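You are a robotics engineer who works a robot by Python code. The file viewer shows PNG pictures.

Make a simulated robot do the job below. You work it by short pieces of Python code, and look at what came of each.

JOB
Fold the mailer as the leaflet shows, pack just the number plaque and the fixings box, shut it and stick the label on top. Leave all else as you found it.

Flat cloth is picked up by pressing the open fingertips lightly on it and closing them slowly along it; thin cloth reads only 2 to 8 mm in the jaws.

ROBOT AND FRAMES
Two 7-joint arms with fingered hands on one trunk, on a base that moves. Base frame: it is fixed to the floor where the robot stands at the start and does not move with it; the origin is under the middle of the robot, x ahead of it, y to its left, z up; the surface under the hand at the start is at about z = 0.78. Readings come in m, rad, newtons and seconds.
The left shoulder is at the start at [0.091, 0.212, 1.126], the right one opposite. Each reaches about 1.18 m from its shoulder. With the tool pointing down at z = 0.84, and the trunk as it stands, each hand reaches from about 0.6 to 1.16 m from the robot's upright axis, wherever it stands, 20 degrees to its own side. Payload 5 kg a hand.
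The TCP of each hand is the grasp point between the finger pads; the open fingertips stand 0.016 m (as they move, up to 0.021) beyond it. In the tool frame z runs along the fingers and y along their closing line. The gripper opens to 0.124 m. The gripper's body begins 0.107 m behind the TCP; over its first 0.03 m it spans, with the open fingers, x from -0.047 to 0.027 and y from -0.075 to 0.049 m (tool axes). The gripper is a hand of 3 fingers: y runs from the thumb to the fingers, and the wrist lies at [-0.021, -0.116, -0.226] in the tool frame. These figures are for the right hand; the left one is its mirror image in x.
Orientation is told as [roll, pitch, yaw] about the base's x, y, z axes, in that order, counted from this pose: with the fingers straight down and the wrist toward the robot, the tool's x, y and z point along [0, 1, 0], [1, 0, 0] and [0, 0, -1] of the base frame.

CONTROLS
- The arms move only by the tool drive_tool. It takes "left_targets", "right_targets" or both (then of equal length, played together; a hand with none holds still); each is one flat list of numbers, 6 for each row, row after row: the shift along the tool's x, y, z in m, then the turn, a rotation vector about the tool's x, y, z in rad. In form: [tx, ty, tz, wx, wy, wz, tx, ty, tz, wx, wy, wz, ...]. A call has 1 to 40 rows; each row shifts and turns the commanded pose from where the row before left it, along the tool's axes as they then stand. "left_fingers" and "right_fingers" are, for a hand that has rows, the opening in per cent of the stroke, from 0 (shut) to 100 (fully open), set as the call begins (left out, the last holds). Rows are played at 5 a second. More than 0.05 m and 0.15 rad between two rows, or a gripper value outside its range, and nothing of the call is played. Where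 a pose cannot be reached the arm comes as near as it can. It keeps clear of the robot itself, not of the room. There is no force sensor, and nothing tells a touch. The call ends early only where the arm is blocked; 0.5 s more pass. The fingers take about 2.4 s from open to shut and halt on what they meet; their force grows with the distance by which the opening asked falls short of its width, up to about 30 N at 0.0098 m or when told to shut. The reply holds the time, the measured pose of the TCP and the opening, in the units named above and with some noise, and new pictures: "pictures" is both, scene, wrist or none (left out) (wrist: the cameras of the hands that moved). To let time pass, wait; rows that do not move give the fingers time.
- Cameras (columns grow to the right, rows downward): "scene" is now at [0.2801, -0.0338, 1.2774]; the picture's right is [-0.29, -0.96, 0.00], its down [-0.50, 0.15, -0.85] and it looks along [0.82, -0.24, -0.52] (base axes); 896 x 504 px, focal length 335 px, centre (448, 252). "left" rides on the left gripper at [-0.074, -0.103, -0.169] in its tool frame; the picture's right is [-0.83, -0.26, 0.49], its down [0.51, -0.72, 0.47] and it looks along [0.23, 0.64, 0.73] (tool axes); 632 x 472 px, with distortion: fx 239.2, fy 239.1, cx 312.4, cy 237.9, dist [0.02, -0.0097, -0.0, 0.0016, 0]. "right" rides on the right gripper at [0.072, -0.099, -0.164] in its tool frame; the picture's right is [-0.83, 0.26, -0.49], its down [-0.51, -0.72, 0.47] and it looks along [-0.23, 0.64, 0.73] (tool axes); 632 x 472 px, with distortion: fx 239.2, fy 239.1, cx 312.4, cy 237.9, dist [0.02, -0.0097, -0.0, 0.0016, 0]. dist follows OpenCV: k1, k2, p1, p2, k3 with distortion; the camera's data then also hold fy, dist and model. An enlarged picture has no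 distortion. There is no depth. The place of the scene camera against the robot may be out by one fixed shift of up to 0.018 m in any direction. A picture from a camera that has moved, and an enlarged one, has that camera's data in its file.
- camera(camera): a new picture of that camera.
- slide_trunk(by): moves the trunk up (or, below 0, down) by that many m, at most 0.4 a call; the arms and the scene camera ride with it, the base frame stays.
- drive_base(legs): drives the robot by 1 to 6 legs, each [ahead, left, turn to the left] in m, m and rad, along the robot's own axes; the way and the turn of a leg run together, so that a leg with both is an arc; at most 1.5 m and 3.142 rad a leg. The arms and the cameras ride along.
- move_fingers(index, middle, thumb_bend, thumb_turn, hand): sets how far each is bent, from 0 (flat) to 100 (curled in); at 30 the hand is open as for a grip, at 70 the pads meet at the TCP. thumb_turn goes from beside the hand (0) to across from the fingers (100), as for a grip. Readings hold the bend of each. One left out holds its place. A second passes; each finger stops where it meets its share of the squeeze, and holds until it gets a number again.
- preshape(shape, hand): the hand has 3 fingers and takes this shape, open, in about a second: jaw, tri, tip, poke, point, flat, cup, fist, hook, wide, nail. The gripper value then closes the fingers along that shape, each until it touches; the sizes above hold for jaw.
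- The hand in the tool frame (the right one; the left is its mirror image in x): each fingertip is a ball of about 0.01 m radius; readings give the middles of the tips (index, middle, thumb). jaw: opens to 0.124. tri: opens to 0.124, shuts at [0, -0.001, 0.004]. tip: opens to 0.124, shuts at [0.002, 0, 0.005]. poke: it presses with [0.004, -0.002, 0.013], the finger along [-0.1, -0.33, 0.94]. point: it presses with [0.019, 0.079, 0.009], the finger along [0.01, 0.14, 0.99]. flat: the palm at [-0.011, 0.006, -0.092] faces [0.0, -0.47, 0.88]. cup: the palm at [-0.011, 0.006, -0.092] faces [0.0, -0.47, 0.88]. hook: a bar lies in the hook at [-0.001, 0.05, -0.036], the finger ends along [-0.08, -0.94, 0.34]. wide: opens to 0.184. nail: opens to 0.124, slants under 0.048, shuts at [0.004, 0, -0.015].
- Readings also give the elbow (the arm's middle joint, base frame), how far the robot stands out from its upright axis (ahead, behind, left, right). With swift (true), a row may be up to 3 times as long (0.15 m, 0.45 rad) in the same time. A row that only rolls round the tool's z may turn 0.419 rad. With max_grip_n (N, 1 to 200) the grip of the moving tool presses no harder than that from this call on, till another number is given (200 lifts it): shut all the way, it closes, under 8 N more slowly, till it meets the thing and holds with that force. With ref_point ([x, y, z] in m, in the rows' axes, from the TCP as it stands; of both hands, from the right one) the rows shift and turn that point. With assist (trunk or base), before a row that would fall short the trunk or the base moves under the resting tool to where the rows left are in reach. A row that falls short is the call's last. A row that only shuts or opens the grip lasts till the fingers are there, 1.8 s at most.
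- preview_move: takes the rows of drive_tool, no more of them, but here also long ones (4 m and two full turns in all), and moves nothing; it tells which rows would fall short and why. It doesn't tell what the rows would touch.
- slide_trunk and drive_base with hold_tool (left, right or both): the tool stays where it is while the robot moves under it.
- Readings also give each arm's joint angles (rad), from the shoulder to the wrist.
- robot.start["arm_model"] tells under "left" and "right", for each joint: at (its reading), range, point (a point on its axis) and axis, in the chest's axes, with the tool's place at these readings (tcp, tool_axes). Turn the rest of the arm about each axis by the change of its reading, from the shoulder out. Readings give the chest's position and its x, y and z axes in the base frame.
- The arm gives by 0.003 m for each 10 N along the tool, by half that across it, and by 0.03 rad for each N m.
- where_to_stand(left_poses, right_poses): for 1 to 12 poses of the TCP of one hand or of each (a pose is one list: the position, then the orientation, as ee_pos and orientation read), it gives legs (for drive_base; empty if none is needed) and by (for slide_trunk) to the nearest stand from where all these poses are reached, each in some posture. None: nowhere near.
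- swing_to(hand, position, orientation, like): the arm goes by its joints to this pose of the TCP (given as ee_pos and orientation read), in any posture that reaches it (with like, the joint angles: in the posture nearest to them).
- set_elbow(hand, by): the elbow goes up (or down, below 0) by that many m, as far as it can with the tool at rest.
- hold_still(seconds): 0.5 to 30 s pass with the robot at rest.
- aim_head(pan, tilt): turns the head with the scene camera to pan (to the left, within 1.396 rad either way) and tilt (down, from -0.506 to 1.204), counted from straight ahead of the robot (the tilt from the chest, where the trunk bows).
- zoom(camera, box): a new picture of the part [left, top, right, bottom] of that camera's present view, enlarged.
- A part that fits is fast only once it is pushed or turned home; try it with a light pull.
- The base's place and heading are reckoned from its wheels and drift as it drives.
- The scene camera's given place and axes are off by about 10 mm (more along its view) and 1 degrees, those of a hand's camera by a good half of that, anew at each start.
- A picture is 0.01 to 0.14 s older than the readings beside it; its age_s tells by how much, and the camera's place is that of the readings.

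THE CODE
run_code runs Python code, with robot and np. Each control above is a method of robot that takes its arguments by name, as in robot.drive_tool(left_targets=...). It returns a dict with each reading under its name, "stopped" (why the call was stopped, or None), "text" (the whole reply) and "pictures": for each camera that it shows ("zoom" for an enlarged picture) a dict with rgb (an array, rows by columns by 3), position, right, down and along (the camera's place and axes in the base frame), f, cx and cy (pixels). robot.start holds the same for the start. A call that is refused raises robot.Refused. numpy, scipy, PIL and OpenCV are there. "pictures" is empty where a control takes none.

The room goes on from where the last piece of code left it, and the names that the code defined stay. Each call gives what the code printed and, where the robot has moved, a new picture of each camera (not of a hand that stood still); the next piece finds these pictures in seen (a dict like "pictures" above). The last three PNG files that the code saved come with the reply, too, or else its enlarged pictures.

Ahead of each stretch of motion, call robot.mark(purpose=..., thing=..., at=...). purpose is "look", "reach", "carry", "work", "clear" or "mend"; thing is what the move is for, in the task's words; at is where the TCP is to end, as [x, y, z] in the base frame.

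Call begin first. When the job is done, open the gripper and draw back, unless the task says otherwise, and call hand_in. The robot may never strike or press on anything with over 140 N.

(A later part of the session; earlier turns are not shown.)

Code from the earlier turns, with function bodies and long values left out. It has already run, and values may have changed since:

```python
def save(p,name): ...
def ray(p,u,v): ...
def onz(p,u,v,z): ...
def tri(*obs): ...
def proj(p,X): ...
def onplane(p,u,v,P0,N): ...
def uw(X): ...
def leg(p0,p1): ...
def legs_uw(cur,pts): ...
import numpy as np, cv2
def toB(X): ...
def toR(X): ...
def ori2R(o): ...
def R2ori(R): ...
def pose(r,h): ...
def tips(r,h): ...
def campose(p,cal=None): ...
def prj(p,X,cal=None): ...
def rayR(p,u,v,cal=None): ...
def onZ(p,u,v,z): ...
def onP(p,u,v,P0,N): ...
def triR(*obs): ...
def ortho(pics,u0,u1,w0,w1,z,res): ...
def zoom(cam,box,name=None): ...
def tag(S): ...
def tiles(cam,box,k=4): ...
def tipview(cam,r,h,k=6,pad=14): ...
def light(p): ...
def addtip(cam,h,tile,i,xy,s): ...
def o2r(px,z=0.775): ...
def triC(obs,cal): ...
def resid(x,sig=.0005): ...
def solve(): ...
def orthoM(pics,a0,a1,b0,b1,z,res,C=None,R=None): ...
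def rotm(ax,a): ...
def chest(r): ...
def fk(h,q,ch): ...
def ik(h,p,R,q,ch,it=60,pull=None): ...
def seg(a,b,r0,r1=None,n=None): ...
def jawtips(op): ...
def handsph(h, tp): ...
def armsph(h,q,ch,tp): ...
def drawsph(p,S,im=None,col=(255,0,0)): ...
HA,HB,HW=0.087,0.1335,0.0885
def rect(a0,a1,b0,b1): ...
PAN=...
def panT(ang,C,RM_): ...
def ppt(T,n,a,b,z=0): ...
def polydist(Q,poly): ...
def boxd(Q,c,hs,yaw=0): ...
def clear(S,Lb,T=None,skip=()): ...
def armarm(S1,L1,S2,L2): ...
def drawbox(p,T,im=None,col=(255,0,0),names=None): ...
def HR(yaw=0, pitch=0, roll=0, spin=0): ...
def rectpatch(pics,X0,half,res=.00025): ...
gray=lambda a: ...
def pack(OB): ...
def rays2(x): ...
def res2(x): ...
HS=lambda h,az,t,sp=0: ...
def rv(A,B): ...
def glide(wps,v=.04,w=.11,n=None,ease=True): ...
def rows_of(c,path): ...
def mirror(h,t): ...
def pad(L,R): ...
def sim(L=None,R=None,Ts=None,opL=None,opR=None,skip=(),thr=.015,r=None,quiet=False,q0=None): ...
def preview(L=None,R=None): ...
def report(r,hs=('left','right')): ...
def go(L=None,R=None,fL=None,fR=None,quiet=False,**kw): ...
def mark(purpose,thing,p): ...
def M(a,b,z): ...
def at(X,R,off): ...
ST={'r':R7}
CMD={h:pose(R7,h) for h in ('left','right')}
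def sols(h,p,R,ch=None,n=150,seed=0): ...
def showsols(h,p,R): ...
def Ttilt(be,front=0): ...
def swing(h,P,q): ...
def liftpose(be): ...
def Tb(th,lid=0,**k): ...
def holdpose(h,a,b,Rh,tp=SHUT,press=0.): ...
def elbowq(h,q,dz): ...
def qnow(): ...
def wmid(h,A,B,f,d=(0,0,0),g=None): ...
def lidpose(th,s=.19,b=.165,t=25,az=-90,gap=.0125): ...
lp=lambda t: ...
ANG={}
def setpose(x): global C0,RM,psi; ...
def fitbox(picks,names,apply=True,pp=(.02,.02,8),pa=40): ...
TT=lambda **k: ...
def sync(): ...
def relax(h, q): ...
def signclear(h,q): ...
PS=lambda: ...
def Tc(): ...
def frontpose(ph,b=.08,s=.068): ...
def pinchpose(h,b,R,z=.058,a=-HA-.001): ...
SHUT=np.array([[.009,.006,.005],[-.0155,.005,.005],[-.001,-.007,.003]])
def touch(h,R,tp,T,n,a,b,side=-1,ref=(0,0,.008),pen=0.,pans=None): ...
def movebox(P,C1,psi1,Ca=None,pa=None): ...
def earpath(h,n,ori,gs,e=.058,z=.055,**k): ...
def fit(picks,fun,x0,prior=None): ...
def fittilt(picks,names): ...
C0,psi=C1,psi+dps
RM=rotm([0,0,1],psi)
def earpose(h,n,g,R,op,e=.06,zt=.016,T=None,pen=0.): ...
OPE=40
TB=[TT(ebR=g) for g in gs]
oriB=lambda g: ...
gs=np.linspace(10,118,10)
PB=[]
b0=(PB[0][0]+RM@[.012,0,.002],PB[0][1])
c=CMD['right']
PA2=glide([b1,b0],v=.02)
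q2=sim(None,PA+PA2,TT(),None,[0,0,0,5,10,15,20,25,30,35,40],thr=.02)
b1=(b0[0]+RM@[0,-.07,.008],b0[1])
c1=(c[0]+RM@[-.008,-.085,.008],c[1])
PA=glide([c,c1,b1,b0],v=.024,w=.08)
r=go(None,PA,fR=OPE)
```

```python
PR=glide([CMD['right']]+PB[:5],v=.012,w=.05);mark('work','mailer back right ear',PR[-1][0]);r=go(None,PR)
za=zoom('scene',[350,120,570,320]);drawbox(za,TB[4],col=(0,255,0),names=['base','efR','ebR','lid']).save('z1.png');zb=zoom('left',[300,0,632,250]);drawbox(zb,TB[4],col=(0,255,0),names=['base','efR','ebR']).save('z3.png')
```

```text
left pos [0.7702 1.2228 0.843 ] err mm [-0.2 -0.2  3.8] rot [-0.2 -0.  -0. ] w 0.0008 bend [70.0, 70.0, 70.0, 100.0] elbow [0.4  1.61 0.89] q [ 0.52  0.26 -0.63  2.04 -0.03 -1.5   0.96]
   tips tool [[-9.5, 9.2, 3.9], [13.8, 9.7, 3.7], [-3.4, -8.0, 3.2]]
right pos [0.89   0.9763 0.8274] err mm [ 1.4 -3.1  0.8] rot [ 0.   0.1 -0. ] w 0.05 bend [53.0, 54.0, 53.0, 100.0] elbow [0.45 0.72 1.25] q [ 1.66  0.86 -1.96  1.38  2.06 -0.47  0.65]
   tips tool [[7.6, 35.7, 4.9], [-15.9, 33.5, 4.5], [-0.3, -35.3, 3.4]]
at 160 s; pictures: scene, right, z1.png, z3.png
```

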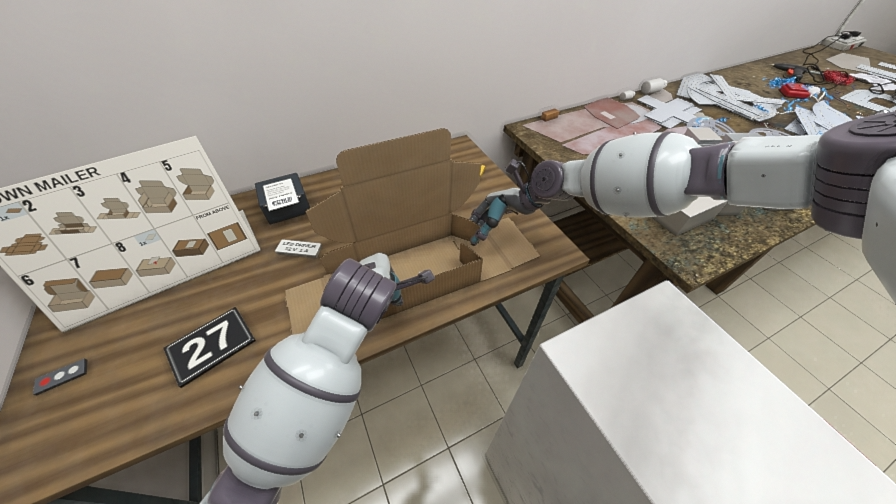

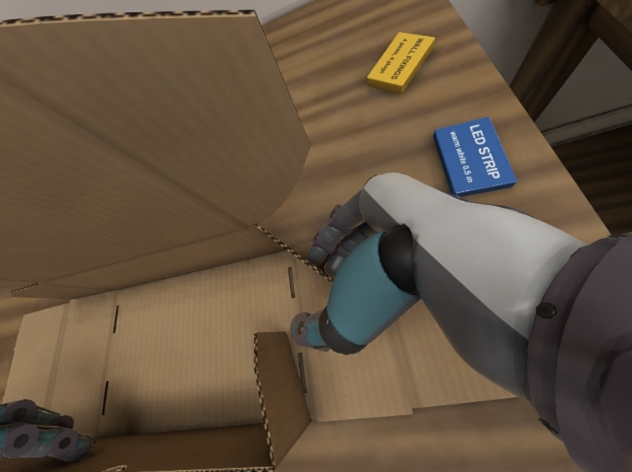

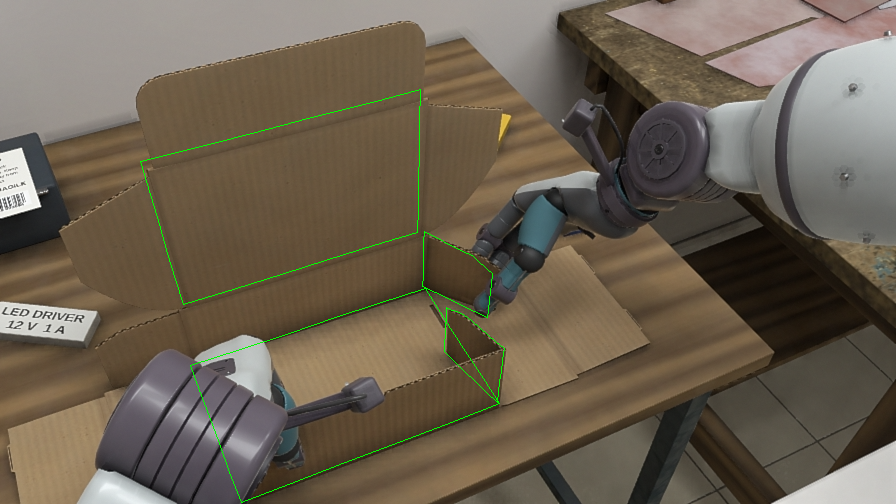

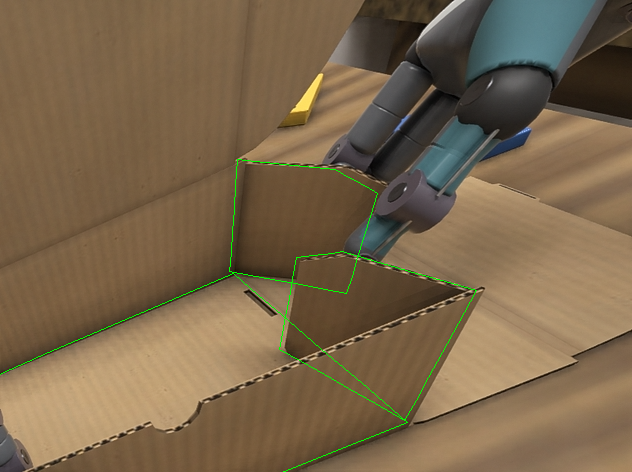

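```python
PBx=PB[5:]+[earpose('right','ebR',122,oriB(118),OPE,e=.052,zt=.017)]
PR=glide([CMD['right']]+PBx,v=.012,w=.05);r=go(None,PR)
zb=zoom('left',[300,0,632,250]);drawbox(zb,TT(ebR=120),col=(0,255,0),names=['base','efR','ebR']).save('z3.png')
c=CMD['right'];PR=glide([c,(c[0]+RM@[0,-.035,.005],c[1]),(c[0]+RM@[-.01,-.075,.05],c[1])],v=.025)
mark('clear','mailer back right ear',PR[-1][0]);r=go(None,PR)
za=zoom('scene',[350,120,570,320]);drawbox(za,TT(ebR=85),col=(0,255,0),names=['base','efR','ebR','lid']).save('z1.png');zd=zoom('right',[0,100,450,472]);drawbox(zd,TT(ebR=85),col=(0,255,0),names=['base','efR','ebR']).save('z2.png')
```

```text
left pos [0.7703 1.2232 0.8421] err mm [-0.1  0.2  2.9] rot [-0.2  0.1 -0. ] w 0.0018 bend [70.0, 70.0, 71.0, 100.0] elbow [0.4  1.61 0.88] q [ 0.51  0.26 -0.63  2.04 -0.03 -1.5   0.97]
   tips tool [[-8.1, 8.8, 4.8], [13.8, 9.7, 3.7], [-1.5, -7.8, 3.4]]
right pos [0.8657 1.0148 0.8218] err mm [ 2.3 -2.   2. ] rot [0.1 0.1 0.1] w 0.0505 bend [54.0, 54.0, 53.0, 100.0] elbow [0.44 0.74 1.18] q [ 1.39  0.82 -1.58  1.25  2.3  -0.74 -0.22]
   tips tool [[8.8, 34.1, 4.3], [-15.8, 35.2, 4.2], [0.3, -35.7, 2.7]]
left pos [0.7701 1.2231 0.8421] err mm [-0.3  0.2  2.9] rot [-0.2 -0.  -0. ] w 0.0018 bend [70.0, 70.0, 71.0, 100.0] elbow [0.4  1.61 0.88] q [ 0.51  0.26 -0.63  2.04 -0.03 -1.5   0.97]
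   tips tool [[-8.1, 8.8, 4.8], [13.8, 9.7, 3.7], [-1.5, -7.8, 3.4]]
right pos [0.8606 0.9414 0.8693] err mm [ 4.1 -0.1 -0.5] rot [0.1 0.1 0.1] w 0.0506 bend [54.0, 54.0, 53.0, 100.0] elbow [0.42 0.71 1.2 ] q [ 1.44  0.9  -1.56  1.22  2.34 -0.86 -0.26]
   tips tool [[9.1, 34.6, 4.6], [-15.8, 35.2, 4.2], [0.3, -35.7, 2.7]]
at 165 s; pictures: scene, right, z3.png, z1.png, z2.png
```

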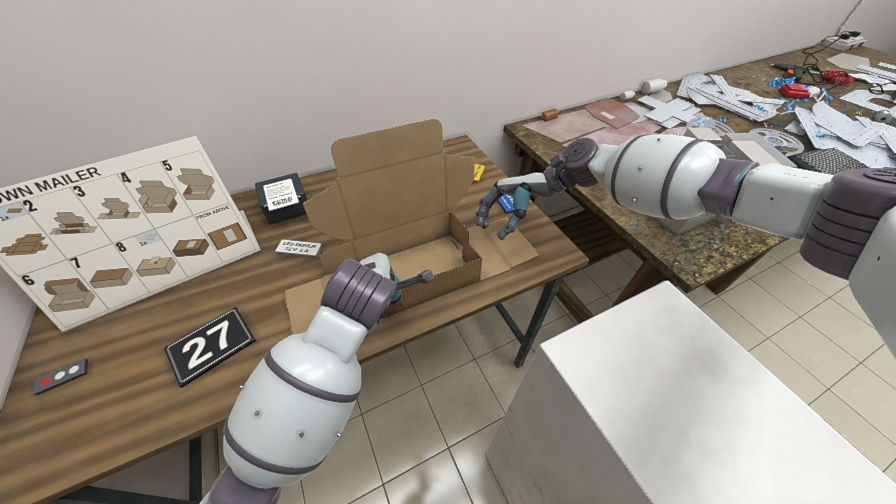

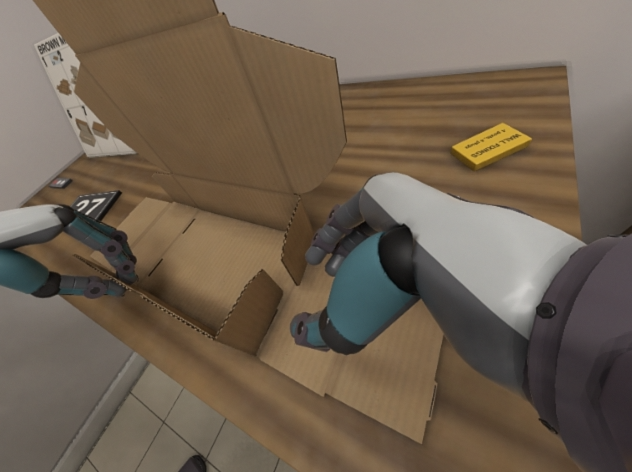

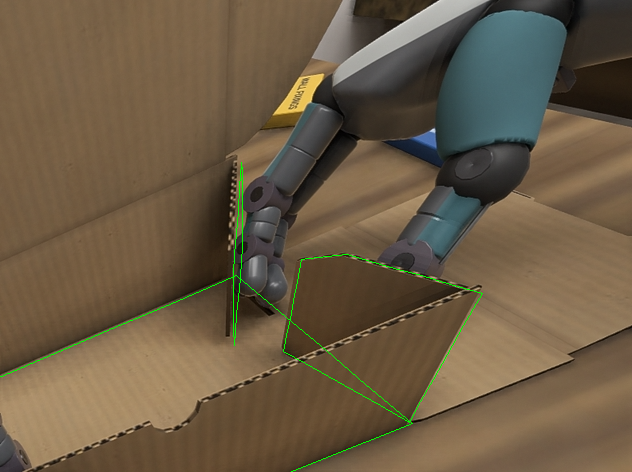

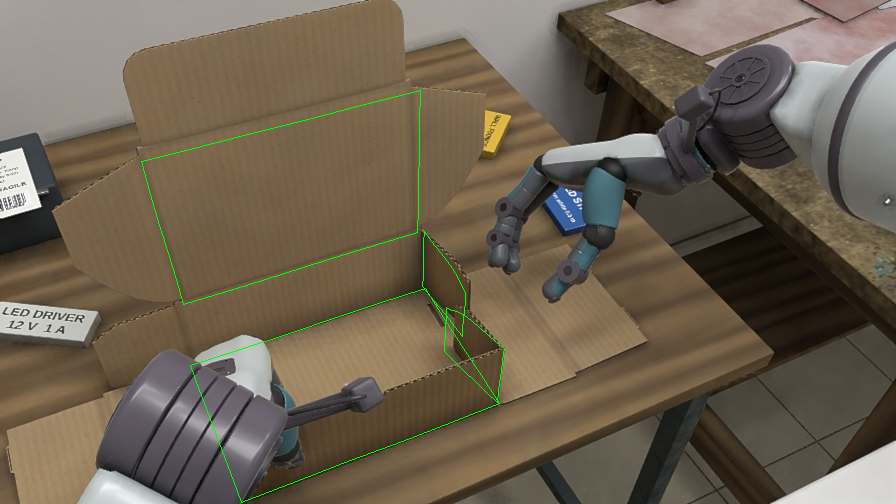

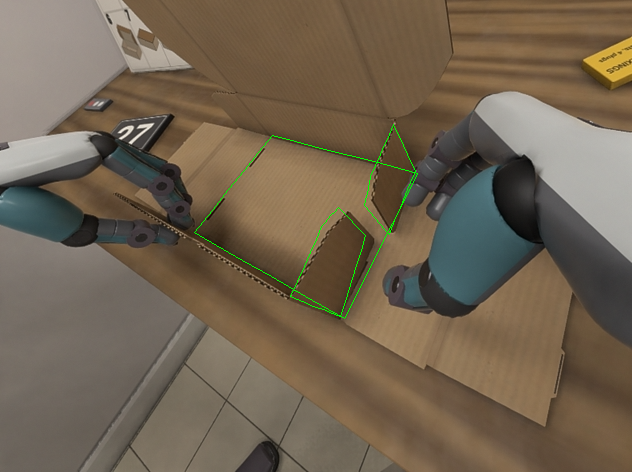

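```python
ANG.update(ebR=80,efR=95,back=87)
x=fitbox([(zd,348,212,'efR',-.158,-.2135),(zd,372,197,'ebR',.158,-.2135),(zd,394,121,'back',.1755,-.1305),(zd,290,296,'front',-.1755,-.1305),(zd,546,426,'innR',-.0815,-.316),(zd,258,156,'base',.046,.1277),(zd,218,207,'base',-.046,.1277),(zd,204,124,'innL',.0815,.316),(zd,453,52,'flR',.249,-.203),
(za,647,341,'innR',-.0815,-.316),(za,7,430,'innL',.0815,.316),(za,486,94,'flR',.311,-.203),(za,53,210,'flL',.311,.203),(za,94,343,'ebL',.158,.2135),(za,504,349,'front',-.1755,-.1305),(za,470,311,'ebR',.158,-.2135),(za,410,82,'lid',.345,-.1233),(za,138,148,'lid',.345,.1233)],['back','lid','front','efR','ebR'])
```

```text
fit [ 0.0006  0.0002 -0.0041 88.9692 -4.6219 89.9372 93.7962 84.7184] res mm [ 2.5  8.2  0.8  1.6  1.5  1.   0.6  6.3  2.4  1.   0.9  1.7  2.8  2.6  1.1 21.1  2.   1.9]
C0 [0.8615 1.1434 0.7798] psi 2.3 {'back': 89.0, 'lid': -4.6, 'front': 89.9, 'flL': 0, 'efR': 93.8, 'ebR': 84.7, 'flR': -2}
at 165 s; pictures: none, as the robot has not moved
```

```python
ANG.update(ebR=83,efR=94,back=88,lid=-3,front=90,efL=2,ebL=0)
def earposeT(h,n,g,R,op,e=.06,zt=.04,T=None):
    sg=1 if n[-1]=='L' else -1;sa=-1 if n[1]=='f' else 1;tp=jawtips(op);T=T or TT(**{n:g})
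    S,Lb=handsph(h,tp);ref=mirror(h,tp)[2]+[0,0,.003];m=np.array([l in('tip','thumb') for l in Lb]);m&=S[:,1]<0
    Q=S[m,:3]@R.T;N=-T[n][0][:,2];X=ppt(T,n,sa*(HA+zt),sg*(.1305+e))-R@ref
    for g_ in np.arange(.06,0,-.0005):
        d=polydist((Q+X+N*g_-T[n][1])@T[n][0],PAN[n][3])-S[m,3]
        if d.min()<=0: break
    return (X+N*g_,R)
oriFL=lambda g:HS('left',PS()-np.interp(g,[0,60,118],[72,68,58]),46,0)
gs=np.linspace(2,120,10);PFL=[earposeT('left','efL',g,oriFL(g),OPE,e=np.interp(g,[70,118],[.062,.056]),zt=.035) for g in gs];TFL=[TT(efL=g) for g in gs]
f0=(PFL[0][0]+RM@[-.012,0,0],PFL[0][1]);f1=(f0[0]+RM@[0,.02,.085],f0[1])
c=CMD['left'];cu=(c[0]+[0,0,.065],c[1])
PINR=HR(PS(),0,14);pr=pinchpose('right',.018,PINR);pra=(pr[0]+[0,0,.075],PINR)
PL=[c]*3+glide([c,cu,wmid('left',cu,f1,.5,(0,.01,.01)),f1],v=.035);PL2=glide([f1,f0],v=.025)
cr=CMD['right'];cru=(cr[0]+RM@[-.03,0,.06],cr[1])
PR=glide([cr,cru,wmid('right',cru,pra,.55,(0,-.04,.02),.7),pra],n=len(PL)+3);PR2=glide([pra,pr],v=.025)
print(len(PL),len(PR));q=sim(PL+[f1]*3,PR,TT(),[None]*2+[20,30,40],OPE,thr=.025);print(ST['risk']);preview(PL,PR)
q=sim(PL2,PR2,TT(),OPE,OPE,thr=.025,q0=q);print(ST['risk'])
q=sim(PFL,None,TFL,OPE,SHUT,thr=.025,q0=q);print(ST['risk'])
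```

```text
13 16
left rows 16 ik err 0.0001 limit margin 0.25 max step 0.11 q [ 0.15  0.37 -0.17  2.27  0.21 -1.09  1.2 ] elbow [0.25 1.7  0.88]
right rows 16 ik err 0.0002 limit margin 0.41 max step 0.25 q [ 1.66  0.89 -1.8   2.1   0.65 -0.86  1.44] elbow [0.44 0.71 1.26]
L/tip/front -3@0; L/thumb/front -1@0; L/fing/front 0@0; L/fing/efL 22@0
[]
preview: every row is in reach
left rows 6 ik err 0.0000 limit margin 0.26 max step 0.05 q [ 0.1   0.31 -0.22  2.11  0.13 -0.9   1.18] elbow [0.23 1.68 0.88]
right rows 6 ik err 0.0001 limit margin 0.42 max step 0.05 q [ 1.54  0.86 -1.82  2.01  0.51 -0.8   1.49] elbow [0.44 0.73 1.22]
L/tip/efL 12@5; L/tip/strL 12@5; L/tip/outL 13@5; L/tip/innL 13@5; L/tip/table 14@5; L/thumb/efL 15@5; L/fing/innL 20@5; L/fing/strL 20@5; L/fing/table 21@5; L/fing/outL 21@5; R/tip/front 24@4; R/thumb/front 24@3; R/fing/front 25@4
[]
left rows 10 ik err 0.0002 limit margin 0.42 max step 0.08 q [ 0.24  0.02 -0.25  1.95 -0.26 -0.98  1.32] elbow [0.27 1.53 0.85]
R/tip/front -6@0; R/fing/front -3@0; R/thumb/front -2@0; L/tip/efL -0@0; L/thumb/efL -0@9; L/thumb/front 8@9; L/tip/strL 12@2; L/tip/outL 12@3; L/tip/innL 13@1; L/tip/table 14@2; L/fing/innL 20@2; L/fing/strL 20@3; L/fing/outL 20@4; L/fing/table 21@2; L/tip/base 24@9
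[]
at 165 s; pictures: scene
```

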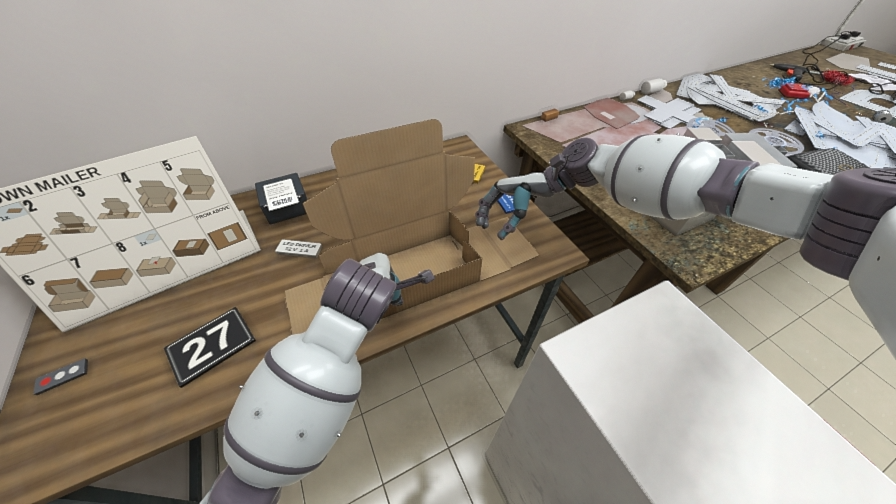

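```python
mark('reach','mailer front wall and left ear',pr[0]);r=go(PL,PR,fL=OPE)
za=zoom('scene',[250,100,550,370]);drawbox(za,TT(),col=(0,255,0)).save('z1.png');zd=zoom('right',[0,0,632,472]);drawbox(zd,TT(),col=(0,255,0)).save('z2.png');zb=zoom('left',[0,0,632,472]);drawbox(zb,TT(),col=(0,255,0)).save('z3.png')
```

```text
left pos [0.7757 1.3672 0.906 ] err mm [-0.7 -0.8  1.9] rot [-0.3 -0.1  0.2] w 0.05 bend [54.0, 54.0, 54.0, 100.0] elbow [0.25 1.7  0.89] q [ 0.15  0.36 -0.17  2.27  0.2  -1.08  1.19]
   tips tool [[-8.4, 33.9, 4.9], [16.0, 35.6, 4.9], [0.4, -35.6, 2.6]]
right pos [0.7739 1.1552 0.9194] err mm [ 1.  -0.7 -1.2] rot [ 0.1  0.2 -0.2] w 0.0506 bend [54.0, 54.0, 53.0, 100.0] elbow [0.44 0.72 1.26] q [ 1.64  0.89 -1.78  2.09  0.66 -0.86  1.42]
   tips tool [[9.1, 34.6, 4.6], [-15.8, 35.2, 4.2], [0.3, -35.7, 2.7]]
at 169 s; pictures: scene, right, left, z1.png, z2.png, z3.png
```

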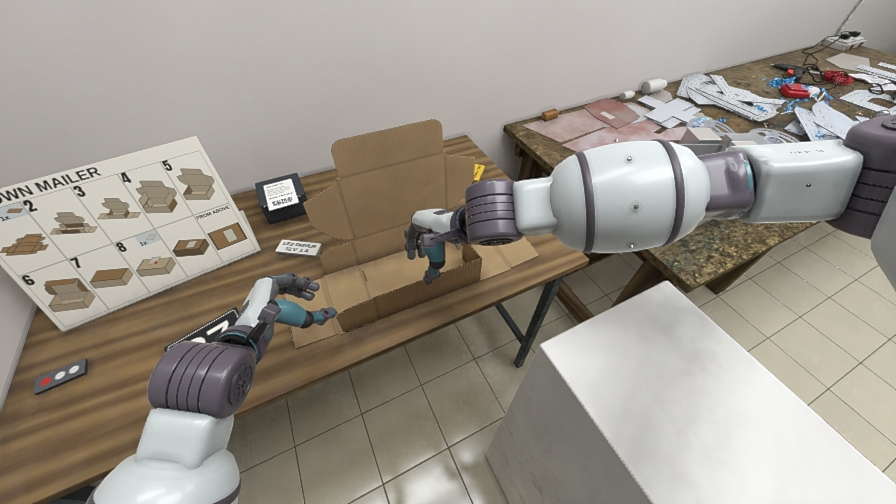

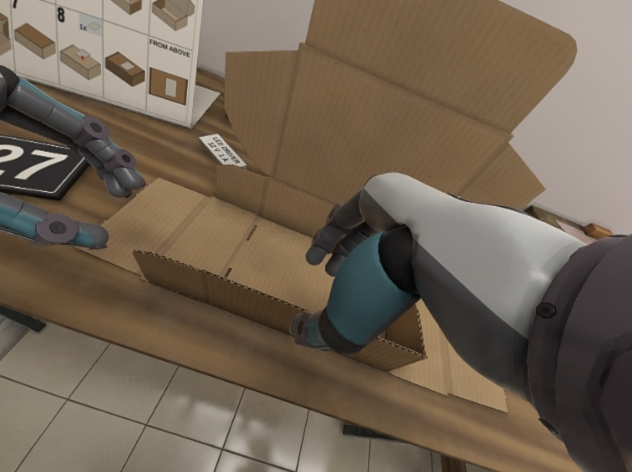

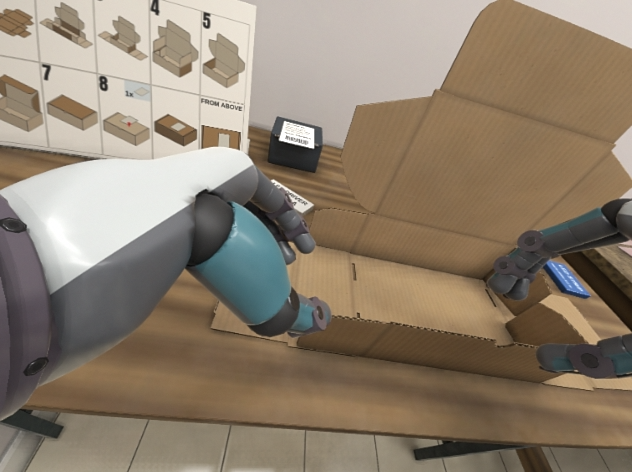

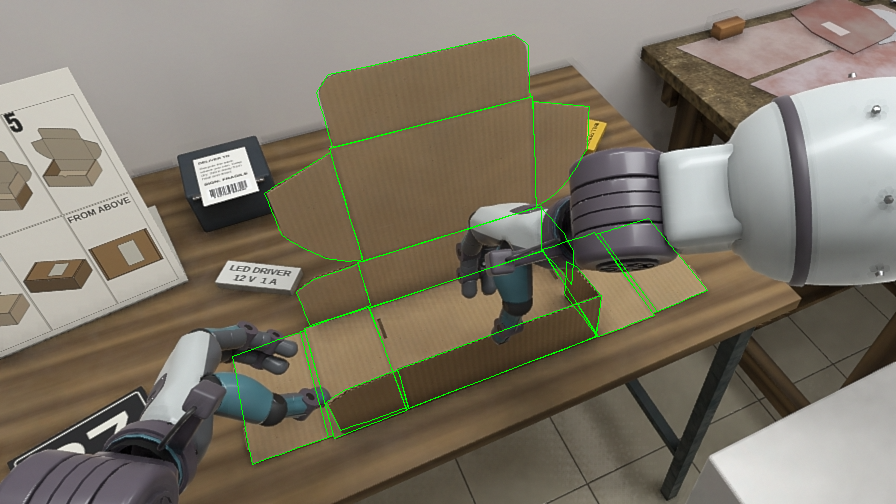

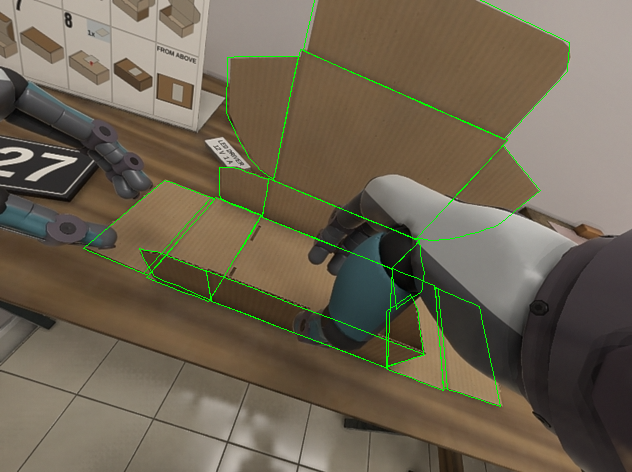

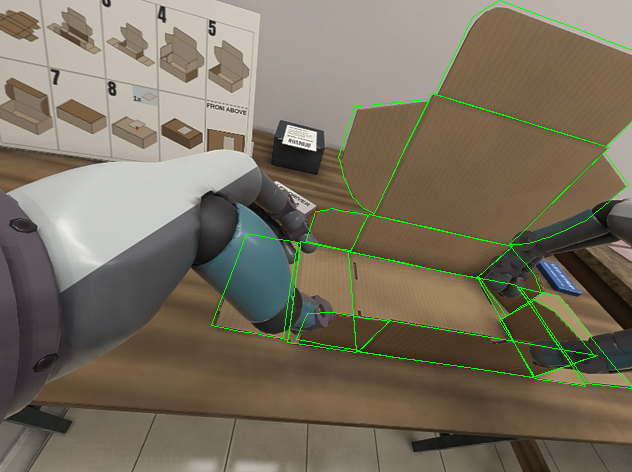

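```python
Zleaf=zoom('left',[0,0,260,195],'z3.png');Zleaf2=zoom('right',[100,20,220,130],'z2.png')
r=go(PL2[:3],PR2[:3],quiet=True);r=go(PL2[3:],PR2[3:]+[pr]*4,fR=0,max_grip_n=22,quiet=True)
r=go(None,[(pr[0]-[0,0,.002],PINR),(pr[0]-[0,0,.004],PINR)])
PL=glide([CMD['left']]+PFL,v=.014,w=.05);mark('work','mailer front left ear',PL[-1][0]);r=go(PL)
za=zoom('scene',[280,220,480,370]);drawbox(za,TFL[-1],col=(0,255,0),names=['base','efL','ebL']).save('z1.png')
```

```text
left pos [0.775  1.3453 0.8194] err mm [-2.2 -2.7  0.3] rot [-0.3 -0.1  0.2] w 0.05 bend [54.0, 54.0, 54.0, 100.0] elbow [0.22 1.67 0.88] q [ 0.1   0.3  -0.22  2.12  0.12 -0.9   1.17]
   tips tool [[-8.4, 33.9, 4.9], [16.0, 35.6, 4.9], [0.4, -35.6, 2.6]]
right pos [0.7737 1.1542 0.8424] err mm [ 0.7 -1.8  0.8] rot [ 0.   0.3 -0. ] w 0.0005 bend [70.0, 71.0, 69.0, 100.0] elbow [0.44 0.73 1.21] q [ 1.52  0.86 -1.8   2.    0.52 -0.79  1.46]
   tips tool [[10.0, 4.7, 4.8], [-16.0, 7.1, 3.0], [-0.1, -12.1, 2.9]]
left pos [0.8508 1.2751 0.8209] err mm [-0.6 -3.3  1.8] rot [-0.2 -0.1  0.1] w 0.0501 bend [54.0, 54.0, 54.0, 100.0] elbow [0.31 1.61 0.87] q [ 0.32  0.22 -0.42  1.95 -0.26 -1.04  1.59]
   tips tool [[-8.4, 33.9, 4.9], [16.0, 35.6, 4.9], [-1.3, -36.2, 3.3]]
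right pos [0.7741 1.1532 0.8416] err mm [ 1.1 -2.8  0. ] rot [0.1 0.3 0.2] w 0.0 bend [70.0, 71.0, 68.0, 100.0] elbow [0.44 0.72 1.21] q [ 1.51  0.86 -1.8   2.    0.52 -0.79  1.47]
   tips tool [[12.3, 5.0, 5.3], [-14.7, 6.0, 3.8], [-0.1, -12.0, 3.1]]
at 176 s; pictures: scene, right, left, z3.png, z2.png, z1.png
```

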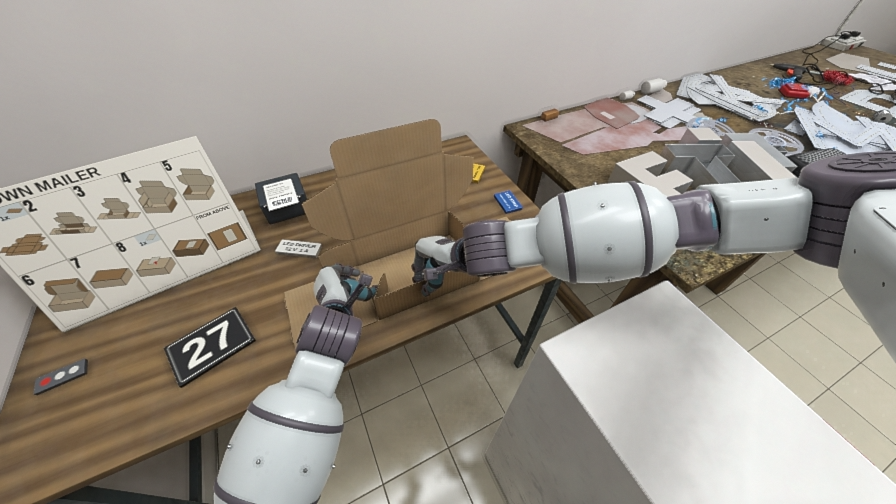

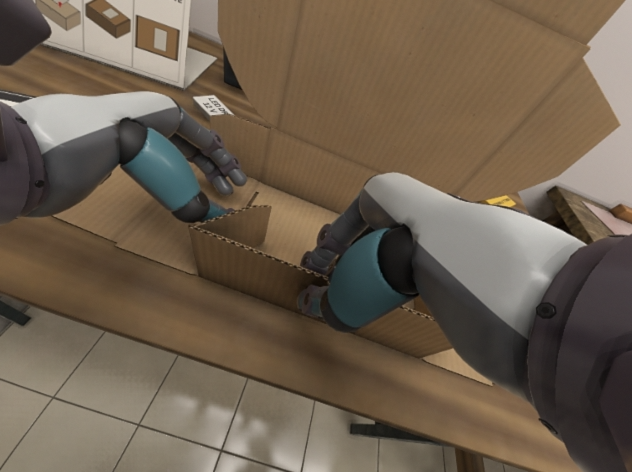

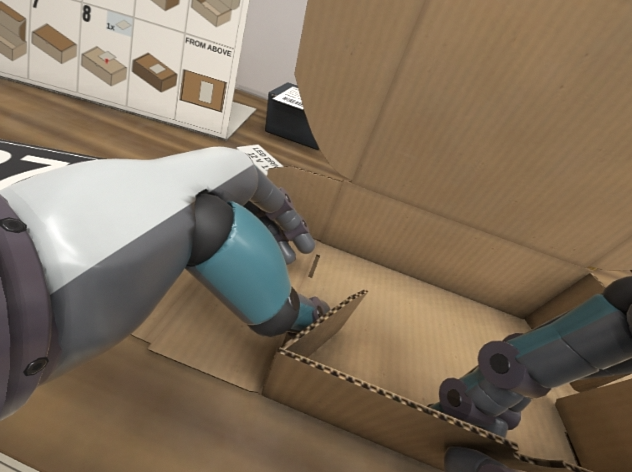

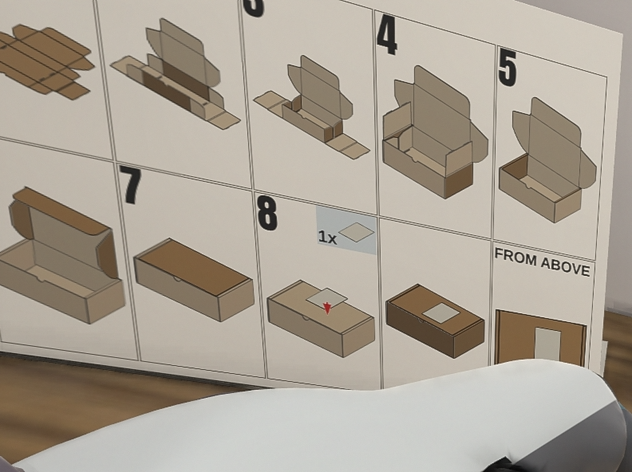

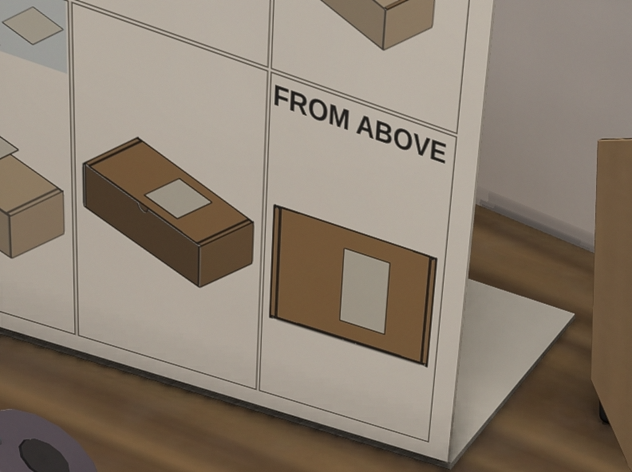

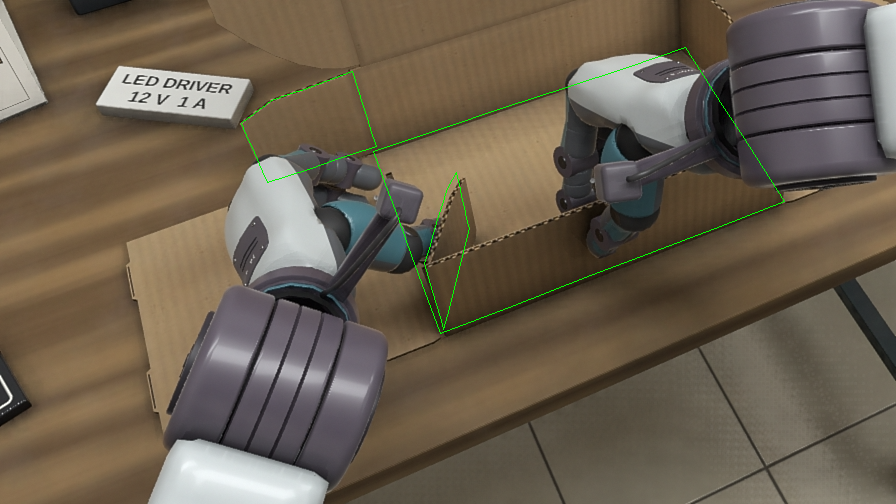

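```python
ANG.update(efL=88)
oriBL=lambda g:HS('left',PS()-np.interp(g,[10,60,118],[88,98,114]),np.interp(g,[10,118],[42,45]),-np.interp(g,[10,60,118],[32,36,15]))
gs=np.r_[np.linspace(0,118,11),123];PBL=[earpose('left','ebL',g,oriBL(g),OPE,e=np.interp(g,[70,118],[.064,.054]),zt=.017) for g in gs];TBL=[TT(ebL=g) for g in gs]
b0=(PBL[0][0]+RM@[.012,0,.002],PBL[0][1]);b1=(b0[0]+RM@[-.004,.07,.018],b0[1])
c=CMD['left'];c1=(c[0]+RM@[.0,.055,.004],c[1]);c2=wmid('left',c1,b1,.5,(0,.03,.01))
PA=glide([c,c1,c2,b1,b0],v=.03,w=.09)
q=sim(PA,None,TT(),OPE,None,thr=.02);print(ST['risk']);rk=ST['risk'];q=sim(PBL,None,TBL,OPE,None,thr=.02,q0=q);print(ST['risk']);preview(PA+PBL)
```

```text
left rows 12 ik err 0.0001 limit margin 0.51 max step 0.18 q [ 0.6   0.4  -0.36  1.7   0.49 -1.16  1.43] elbow [0.45 1.67 0.92]
L/thumb/efL -13@0; R/tip/front -5@0; L/tip/efL -4@1; R/fing/front -2@0; R/thumb/front 2@0; L/tip/table 10@11; L/thumb/front 12@0; L/fing/ebL 12@11; L/tip/ebL 12@11; L/tip/outL 13@0; L/fing/table 16@11; L/thumb/ebL 18@10; L/tip/strL 18@2; L/tip/innL 19@3
[]
left rows 12 ik err 0.0002 limit margin 0.69 max step 0.15 q [ 0.61  0.52 -0.52  1.72  0.92 -0.96  0.77] elbow [0.45 1.72 0.94]
L/tip/efL -10@10; L/thumb/efL -9@11; R/tip/front -5@0; R/fing/front -2@0; L/tip/ebL -0@8; L/fing/ebL -0@0; R/thumb/front 2@0; L/tip/outL 7@1; L/tip/table 8@0; L/tip/base 9@11; L/fing/flL 12@11; L/fing/outL 13@1; L/fing/table 14@0; L/fing/base 16@11; L/thumb/ebL 17@5; L/fing/strL 18@1; L/palm/flL 19@11
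[]
preview: every row is in reach
at 176 s; pictures: scene
```

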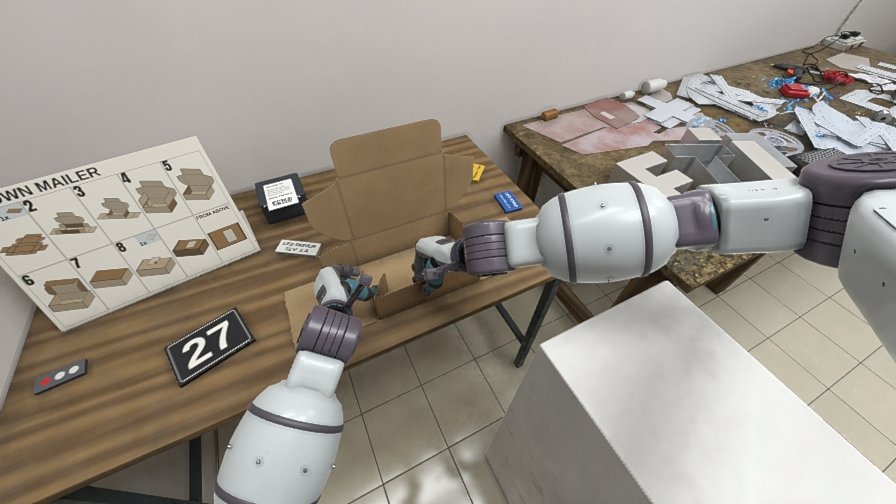

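```python
mark('reach','mailer back left ear',b0[0]);r=go(PA,quiet=True)
zd=zoom('right',[100,50,400,300]);drawbox(zd,TT(),col=(0,255,0),names=['base','efL','ebL']).save('z2.png')
PL=glide([CMD['left']]+PBL[:6],v=.013,w=.05);mark('work','mailer back left ear',PL[-1][0]);r=go(PL)
za=zoom('scene',[270,190,490,350]);drawbox(za,TBL[5],col=(0,255,0),names=['base','efL','ebL','lid']).save('z1.png')
```

```text
left pos [0.8755 1.3062 0.8307] err mm [-0.4 -2.4  2.5] rot [-0.2 -0.1  0.1] w 0.0496 bend [54.0, 54.0, 55.0, 100.0] elbow [0.43 1.69 0.92] q [ 0.55  0.43 -0.4   1.82  0.55 -1.24  1.4 ]
   tips tool [[-7.9, 35.1, 5.1], [15.3, 33.7, 4.3], [-0.9, -31.5, 3.0]]
right pos [0.7728 1.1535 0.8426] err mm [-0.1 -2.4  1. ] rot [0.1 0.3 0.1] w 0.0 bend [70.0, 71.0, 68.0, 100.0] elbow [0.44 0.72 1.21] q [ 1.51  0.86 -1.8   2.    0.52 -0.79  1.46]
   tips tool [[7.8, 4.8, 4.9], [-15.5, 6.7, 4.0], [-1.3, -11.8, 4.0]]
at 180 s; pictures: scene, left, z2.png, z1.png
```

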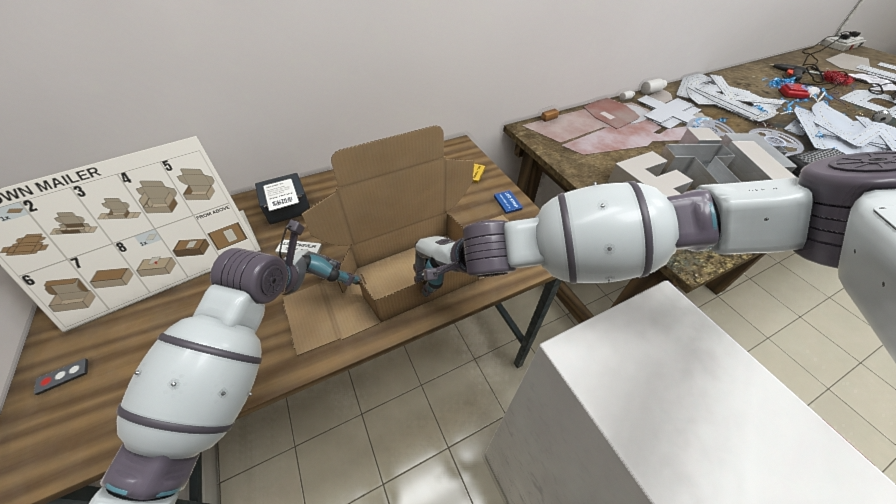

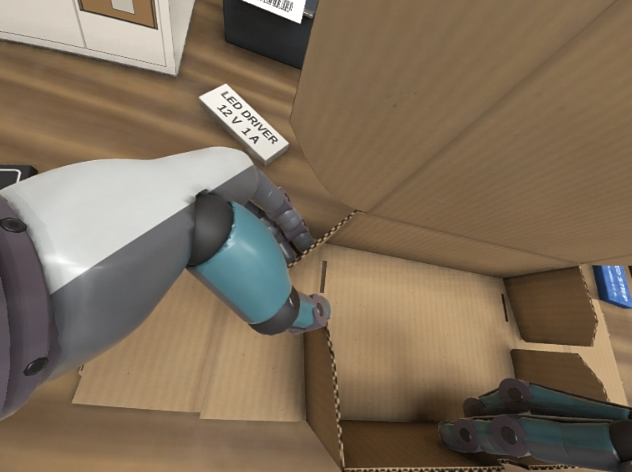

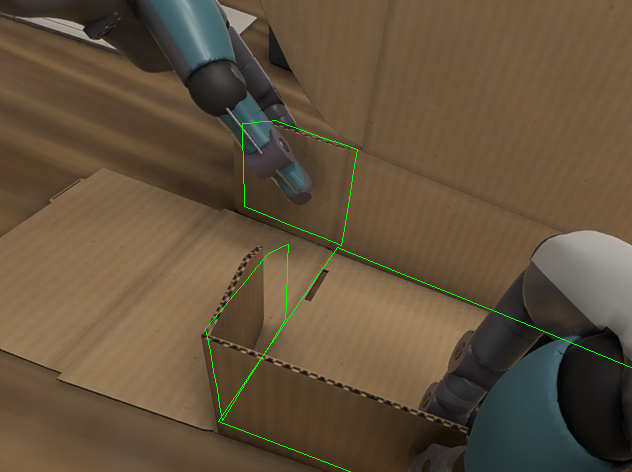

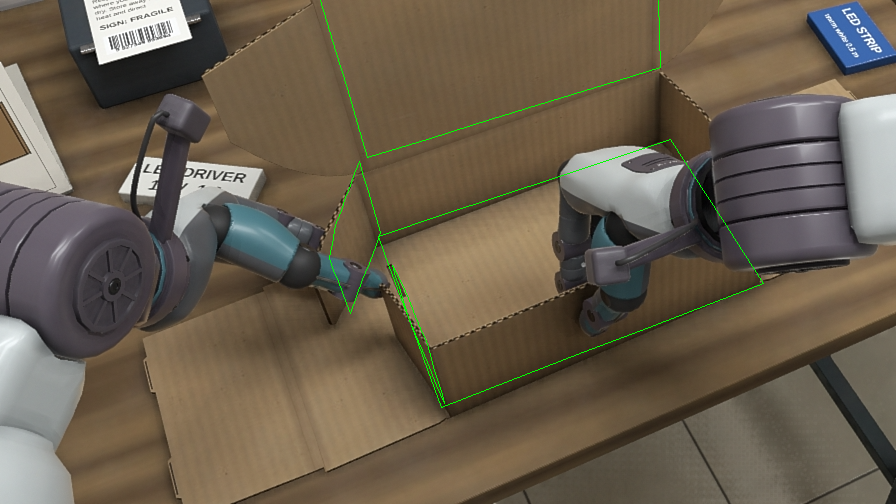

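```python
zb=zoom('left',[0,0,632,472],'z2.png');zd=zoom('right',[0,0,632,472],'z3.png');print((tips(ST['r'],'left')-C0)@RM)
```

```text
[[ 0.0541  0.1636  0.0372]
 [ 0.0413  0.1784  0.0247]
 [-0.0064  0.1502  0.0627]]
at 180 s; pictures: z2.png, z3.png
```

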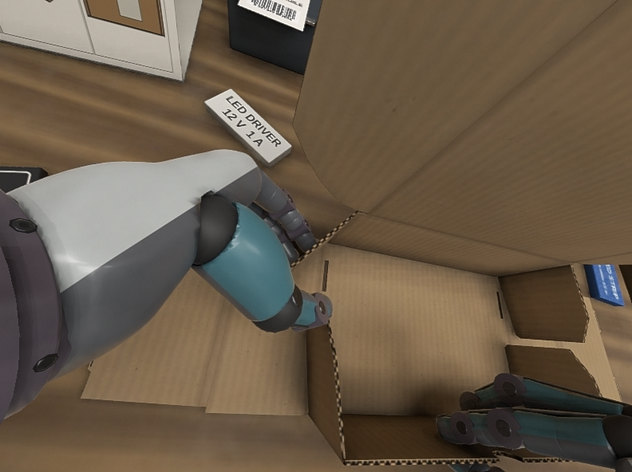

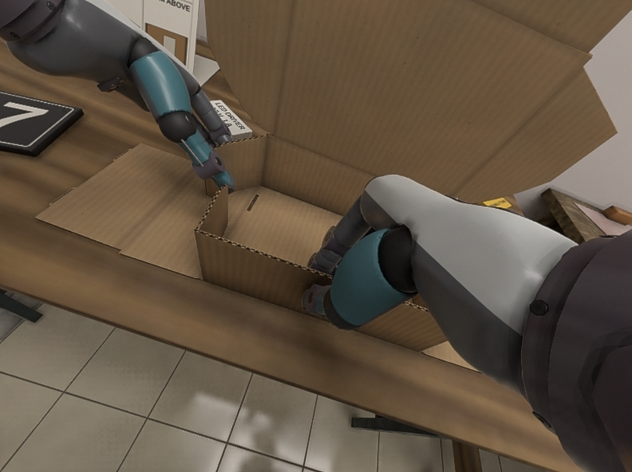

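```python
ANG.update(efL=78,ebL=50)
x=fitbox([(zb,325,276,'base',.046,.1277),(zb,500,305,'base',.046,-.1277),(zb,81,399,'innL',-.0815,.316),(zb,205,413,'outL',-.0885,.2225),(zb,357,211,'back',.1755,.1305),(zb,345,462,'front',-.1755,.1305),(zb,331,324,'efL',-.158,.2135),(zb,293,125,'flL',.249,.203),
(zd,252,202,'base',.046,.1277),(zd,36,217,'innL',-.0815,.316),(zd,141,144,'innL',.0815,.316),(zd,196,231,'front',-.1755,.1305),(zd,268,134,'back',.1755,.1305),(zd,616,131,'flR',.311,-.203),(za,143,339,'innL',.0815,.316),(za,326,471,'outL',-.0885,.2225),(za,432,348,'front',-.1755,.1305),(za,203,76,'flL',.311,.203),(za,331,325,'ebL',.0905,.2135),(za,660,73,'back',.1755,-.1305)],['back','lid','front','efL','ebL'])
print((tips(ST['r'],'left')-C0)@RM)
oriBL=lambda g:HS('left',PS()-np.interp(g,[50,70,120],[104,122,128]),np.interp(g,[10,118],[42,45]),-np.interp(g,[50,118],[34,15]))
gs=np.linspace(58,124,7);PBL=[earpose('left','ebL',g,oriBL(g),OPE,e=np.interp(g,[70,118],[.06,.054]),zt=.018) for g in gs];TBL=[TT(ebL=g,back=88) for g in gs]
for p in PBL: print(np.round((p[0]+mirror('left',jawtips(OPE))[2]@p[1].T-C0)@RM,3),end=' ')
q=sim(PBL,None,TBL,OPE,None,thr=.015);print(ST['risk'])
```

```text
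fit [-0.0039  0.0022  2.7699 91.3558 -0.7566 90.9556 82.9739 47.2503] res mm [1.5 0.7 1.5 0.9 1.6 1.4 3.9 2.3 1.5 2.9 0.7 1.5 1.4 3.8 0.5 1.2 0.5 1.9 1.8 3.7]
C0 [0.8577 1.1456 0.7798] psi 5.1 {'back': 91.4, 'lid': -0.8, 'front': 91.0, 'flL': 0, 'efR': 94, 'ebR': 83, 'flR': -2, 'efL': 83.0, 'ebL': 47.3}
[[0.0656 0.1583 0.0372]
 [0.0535 0.1737 0.0247]
 [0.0046 0.1479 0.0627]]
[-0.012  0.171  0.057] [-0.021  0.18   0.055] [-0.029  0.177  0.052] [-0.034  0.171  0.05 ] [-0.037  0.163  0.047] [-0.037  0.154  0.045] [-0.036  0.146  0.044] left rows 7 ik err 0.0001 limit margin 0.73 max step 0.27 q [ 0.65  0.53 -0.52  1.66  1.12 -1.03  0.5 ] elbow [0.47 1.72 0.95]
L/tip/efL -4@6; R/tip/front -3@0; R/thumb/front -1@0; L/tip/ebL -1@0; R/fing/front 1@0; L/fing/flL 1@6; L/fing/ebL 2@5; L/thumb/efL 2@6; L/palm/flL 3@6; L/tip/outL 7@4; L/tip/base 7@5; L/tip/table 8@4; L/fing/outL 13@2; L/fing/base 13@6; L/fing/table 15@2; L/fing/back 15@6
[]
at 180 s; pictures: none, as the robot has not moved
```

```python
PL=glide([CMD['left']]+PBL,v=.012,w=.06);r=go(PL,quiet=True)
zd=zoom('right',[100,50,400,300]);drawbox(zd,TBL[-1],col=(0,255,0),names=['base','efL','ebL']).save('z2.png')
c=CMD['left'];PL=glide([c,(c[0]+RM@[0,.04,.004],c[1]),(c[0]+RM@[-.03,.13,.04],HS('left',PS()-108,38,-35))],v=.028)
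mark('clear','mailer back left ear',PL[-1][0]);r=go(PL)
ANG.update(ebL=83,back=88,lid=-3)
za=zoom('scene',[250,100,550,370]);drawbox(za,TT(),col=(0,255,0)).save('z1.png');zb=zoom('left',[0,0,632,472]);drawbox(zb,TT(),col=(0,255,0)).save('z3.png')
```

```text
left pos [0.8004 1.399  0.8605] err mm [-0.7 -3.9  1.2] rot [-0.3 -0.5  0.2] w 0.0493 bend [54.0, 54.0, 55.0, 100.0] elbow [0.36 1.81 0.96] q [ 0.36  0.68 -0.26  1.99  0.9  -1.13  1.24]
   tips tool [[-8.1, 35.0, 5.0], [15.7, 35.5, 5.6], [-0.6, -35.6, 4.0]]
right pos [0.7737 1.1537 0.8413] err mm [ 0.7 -2.2 -0.3] rot [0.1 0.2 0.1] w 0.0 bend [70.0, 71.0, 69.0, 100.0] elbow [0.44 0.73 1.21] q [ 1.51  0.86 -1.8   2.    0.52 -0.79  1.46]
   tips tool [[9.3, 4.6, 4.4], [-16.4, 8.2, 3.5], [-0.1, -12.0, 3.6]]
at 187 s; pictures: scene, left, z2.png, z1.png, z3.png
```

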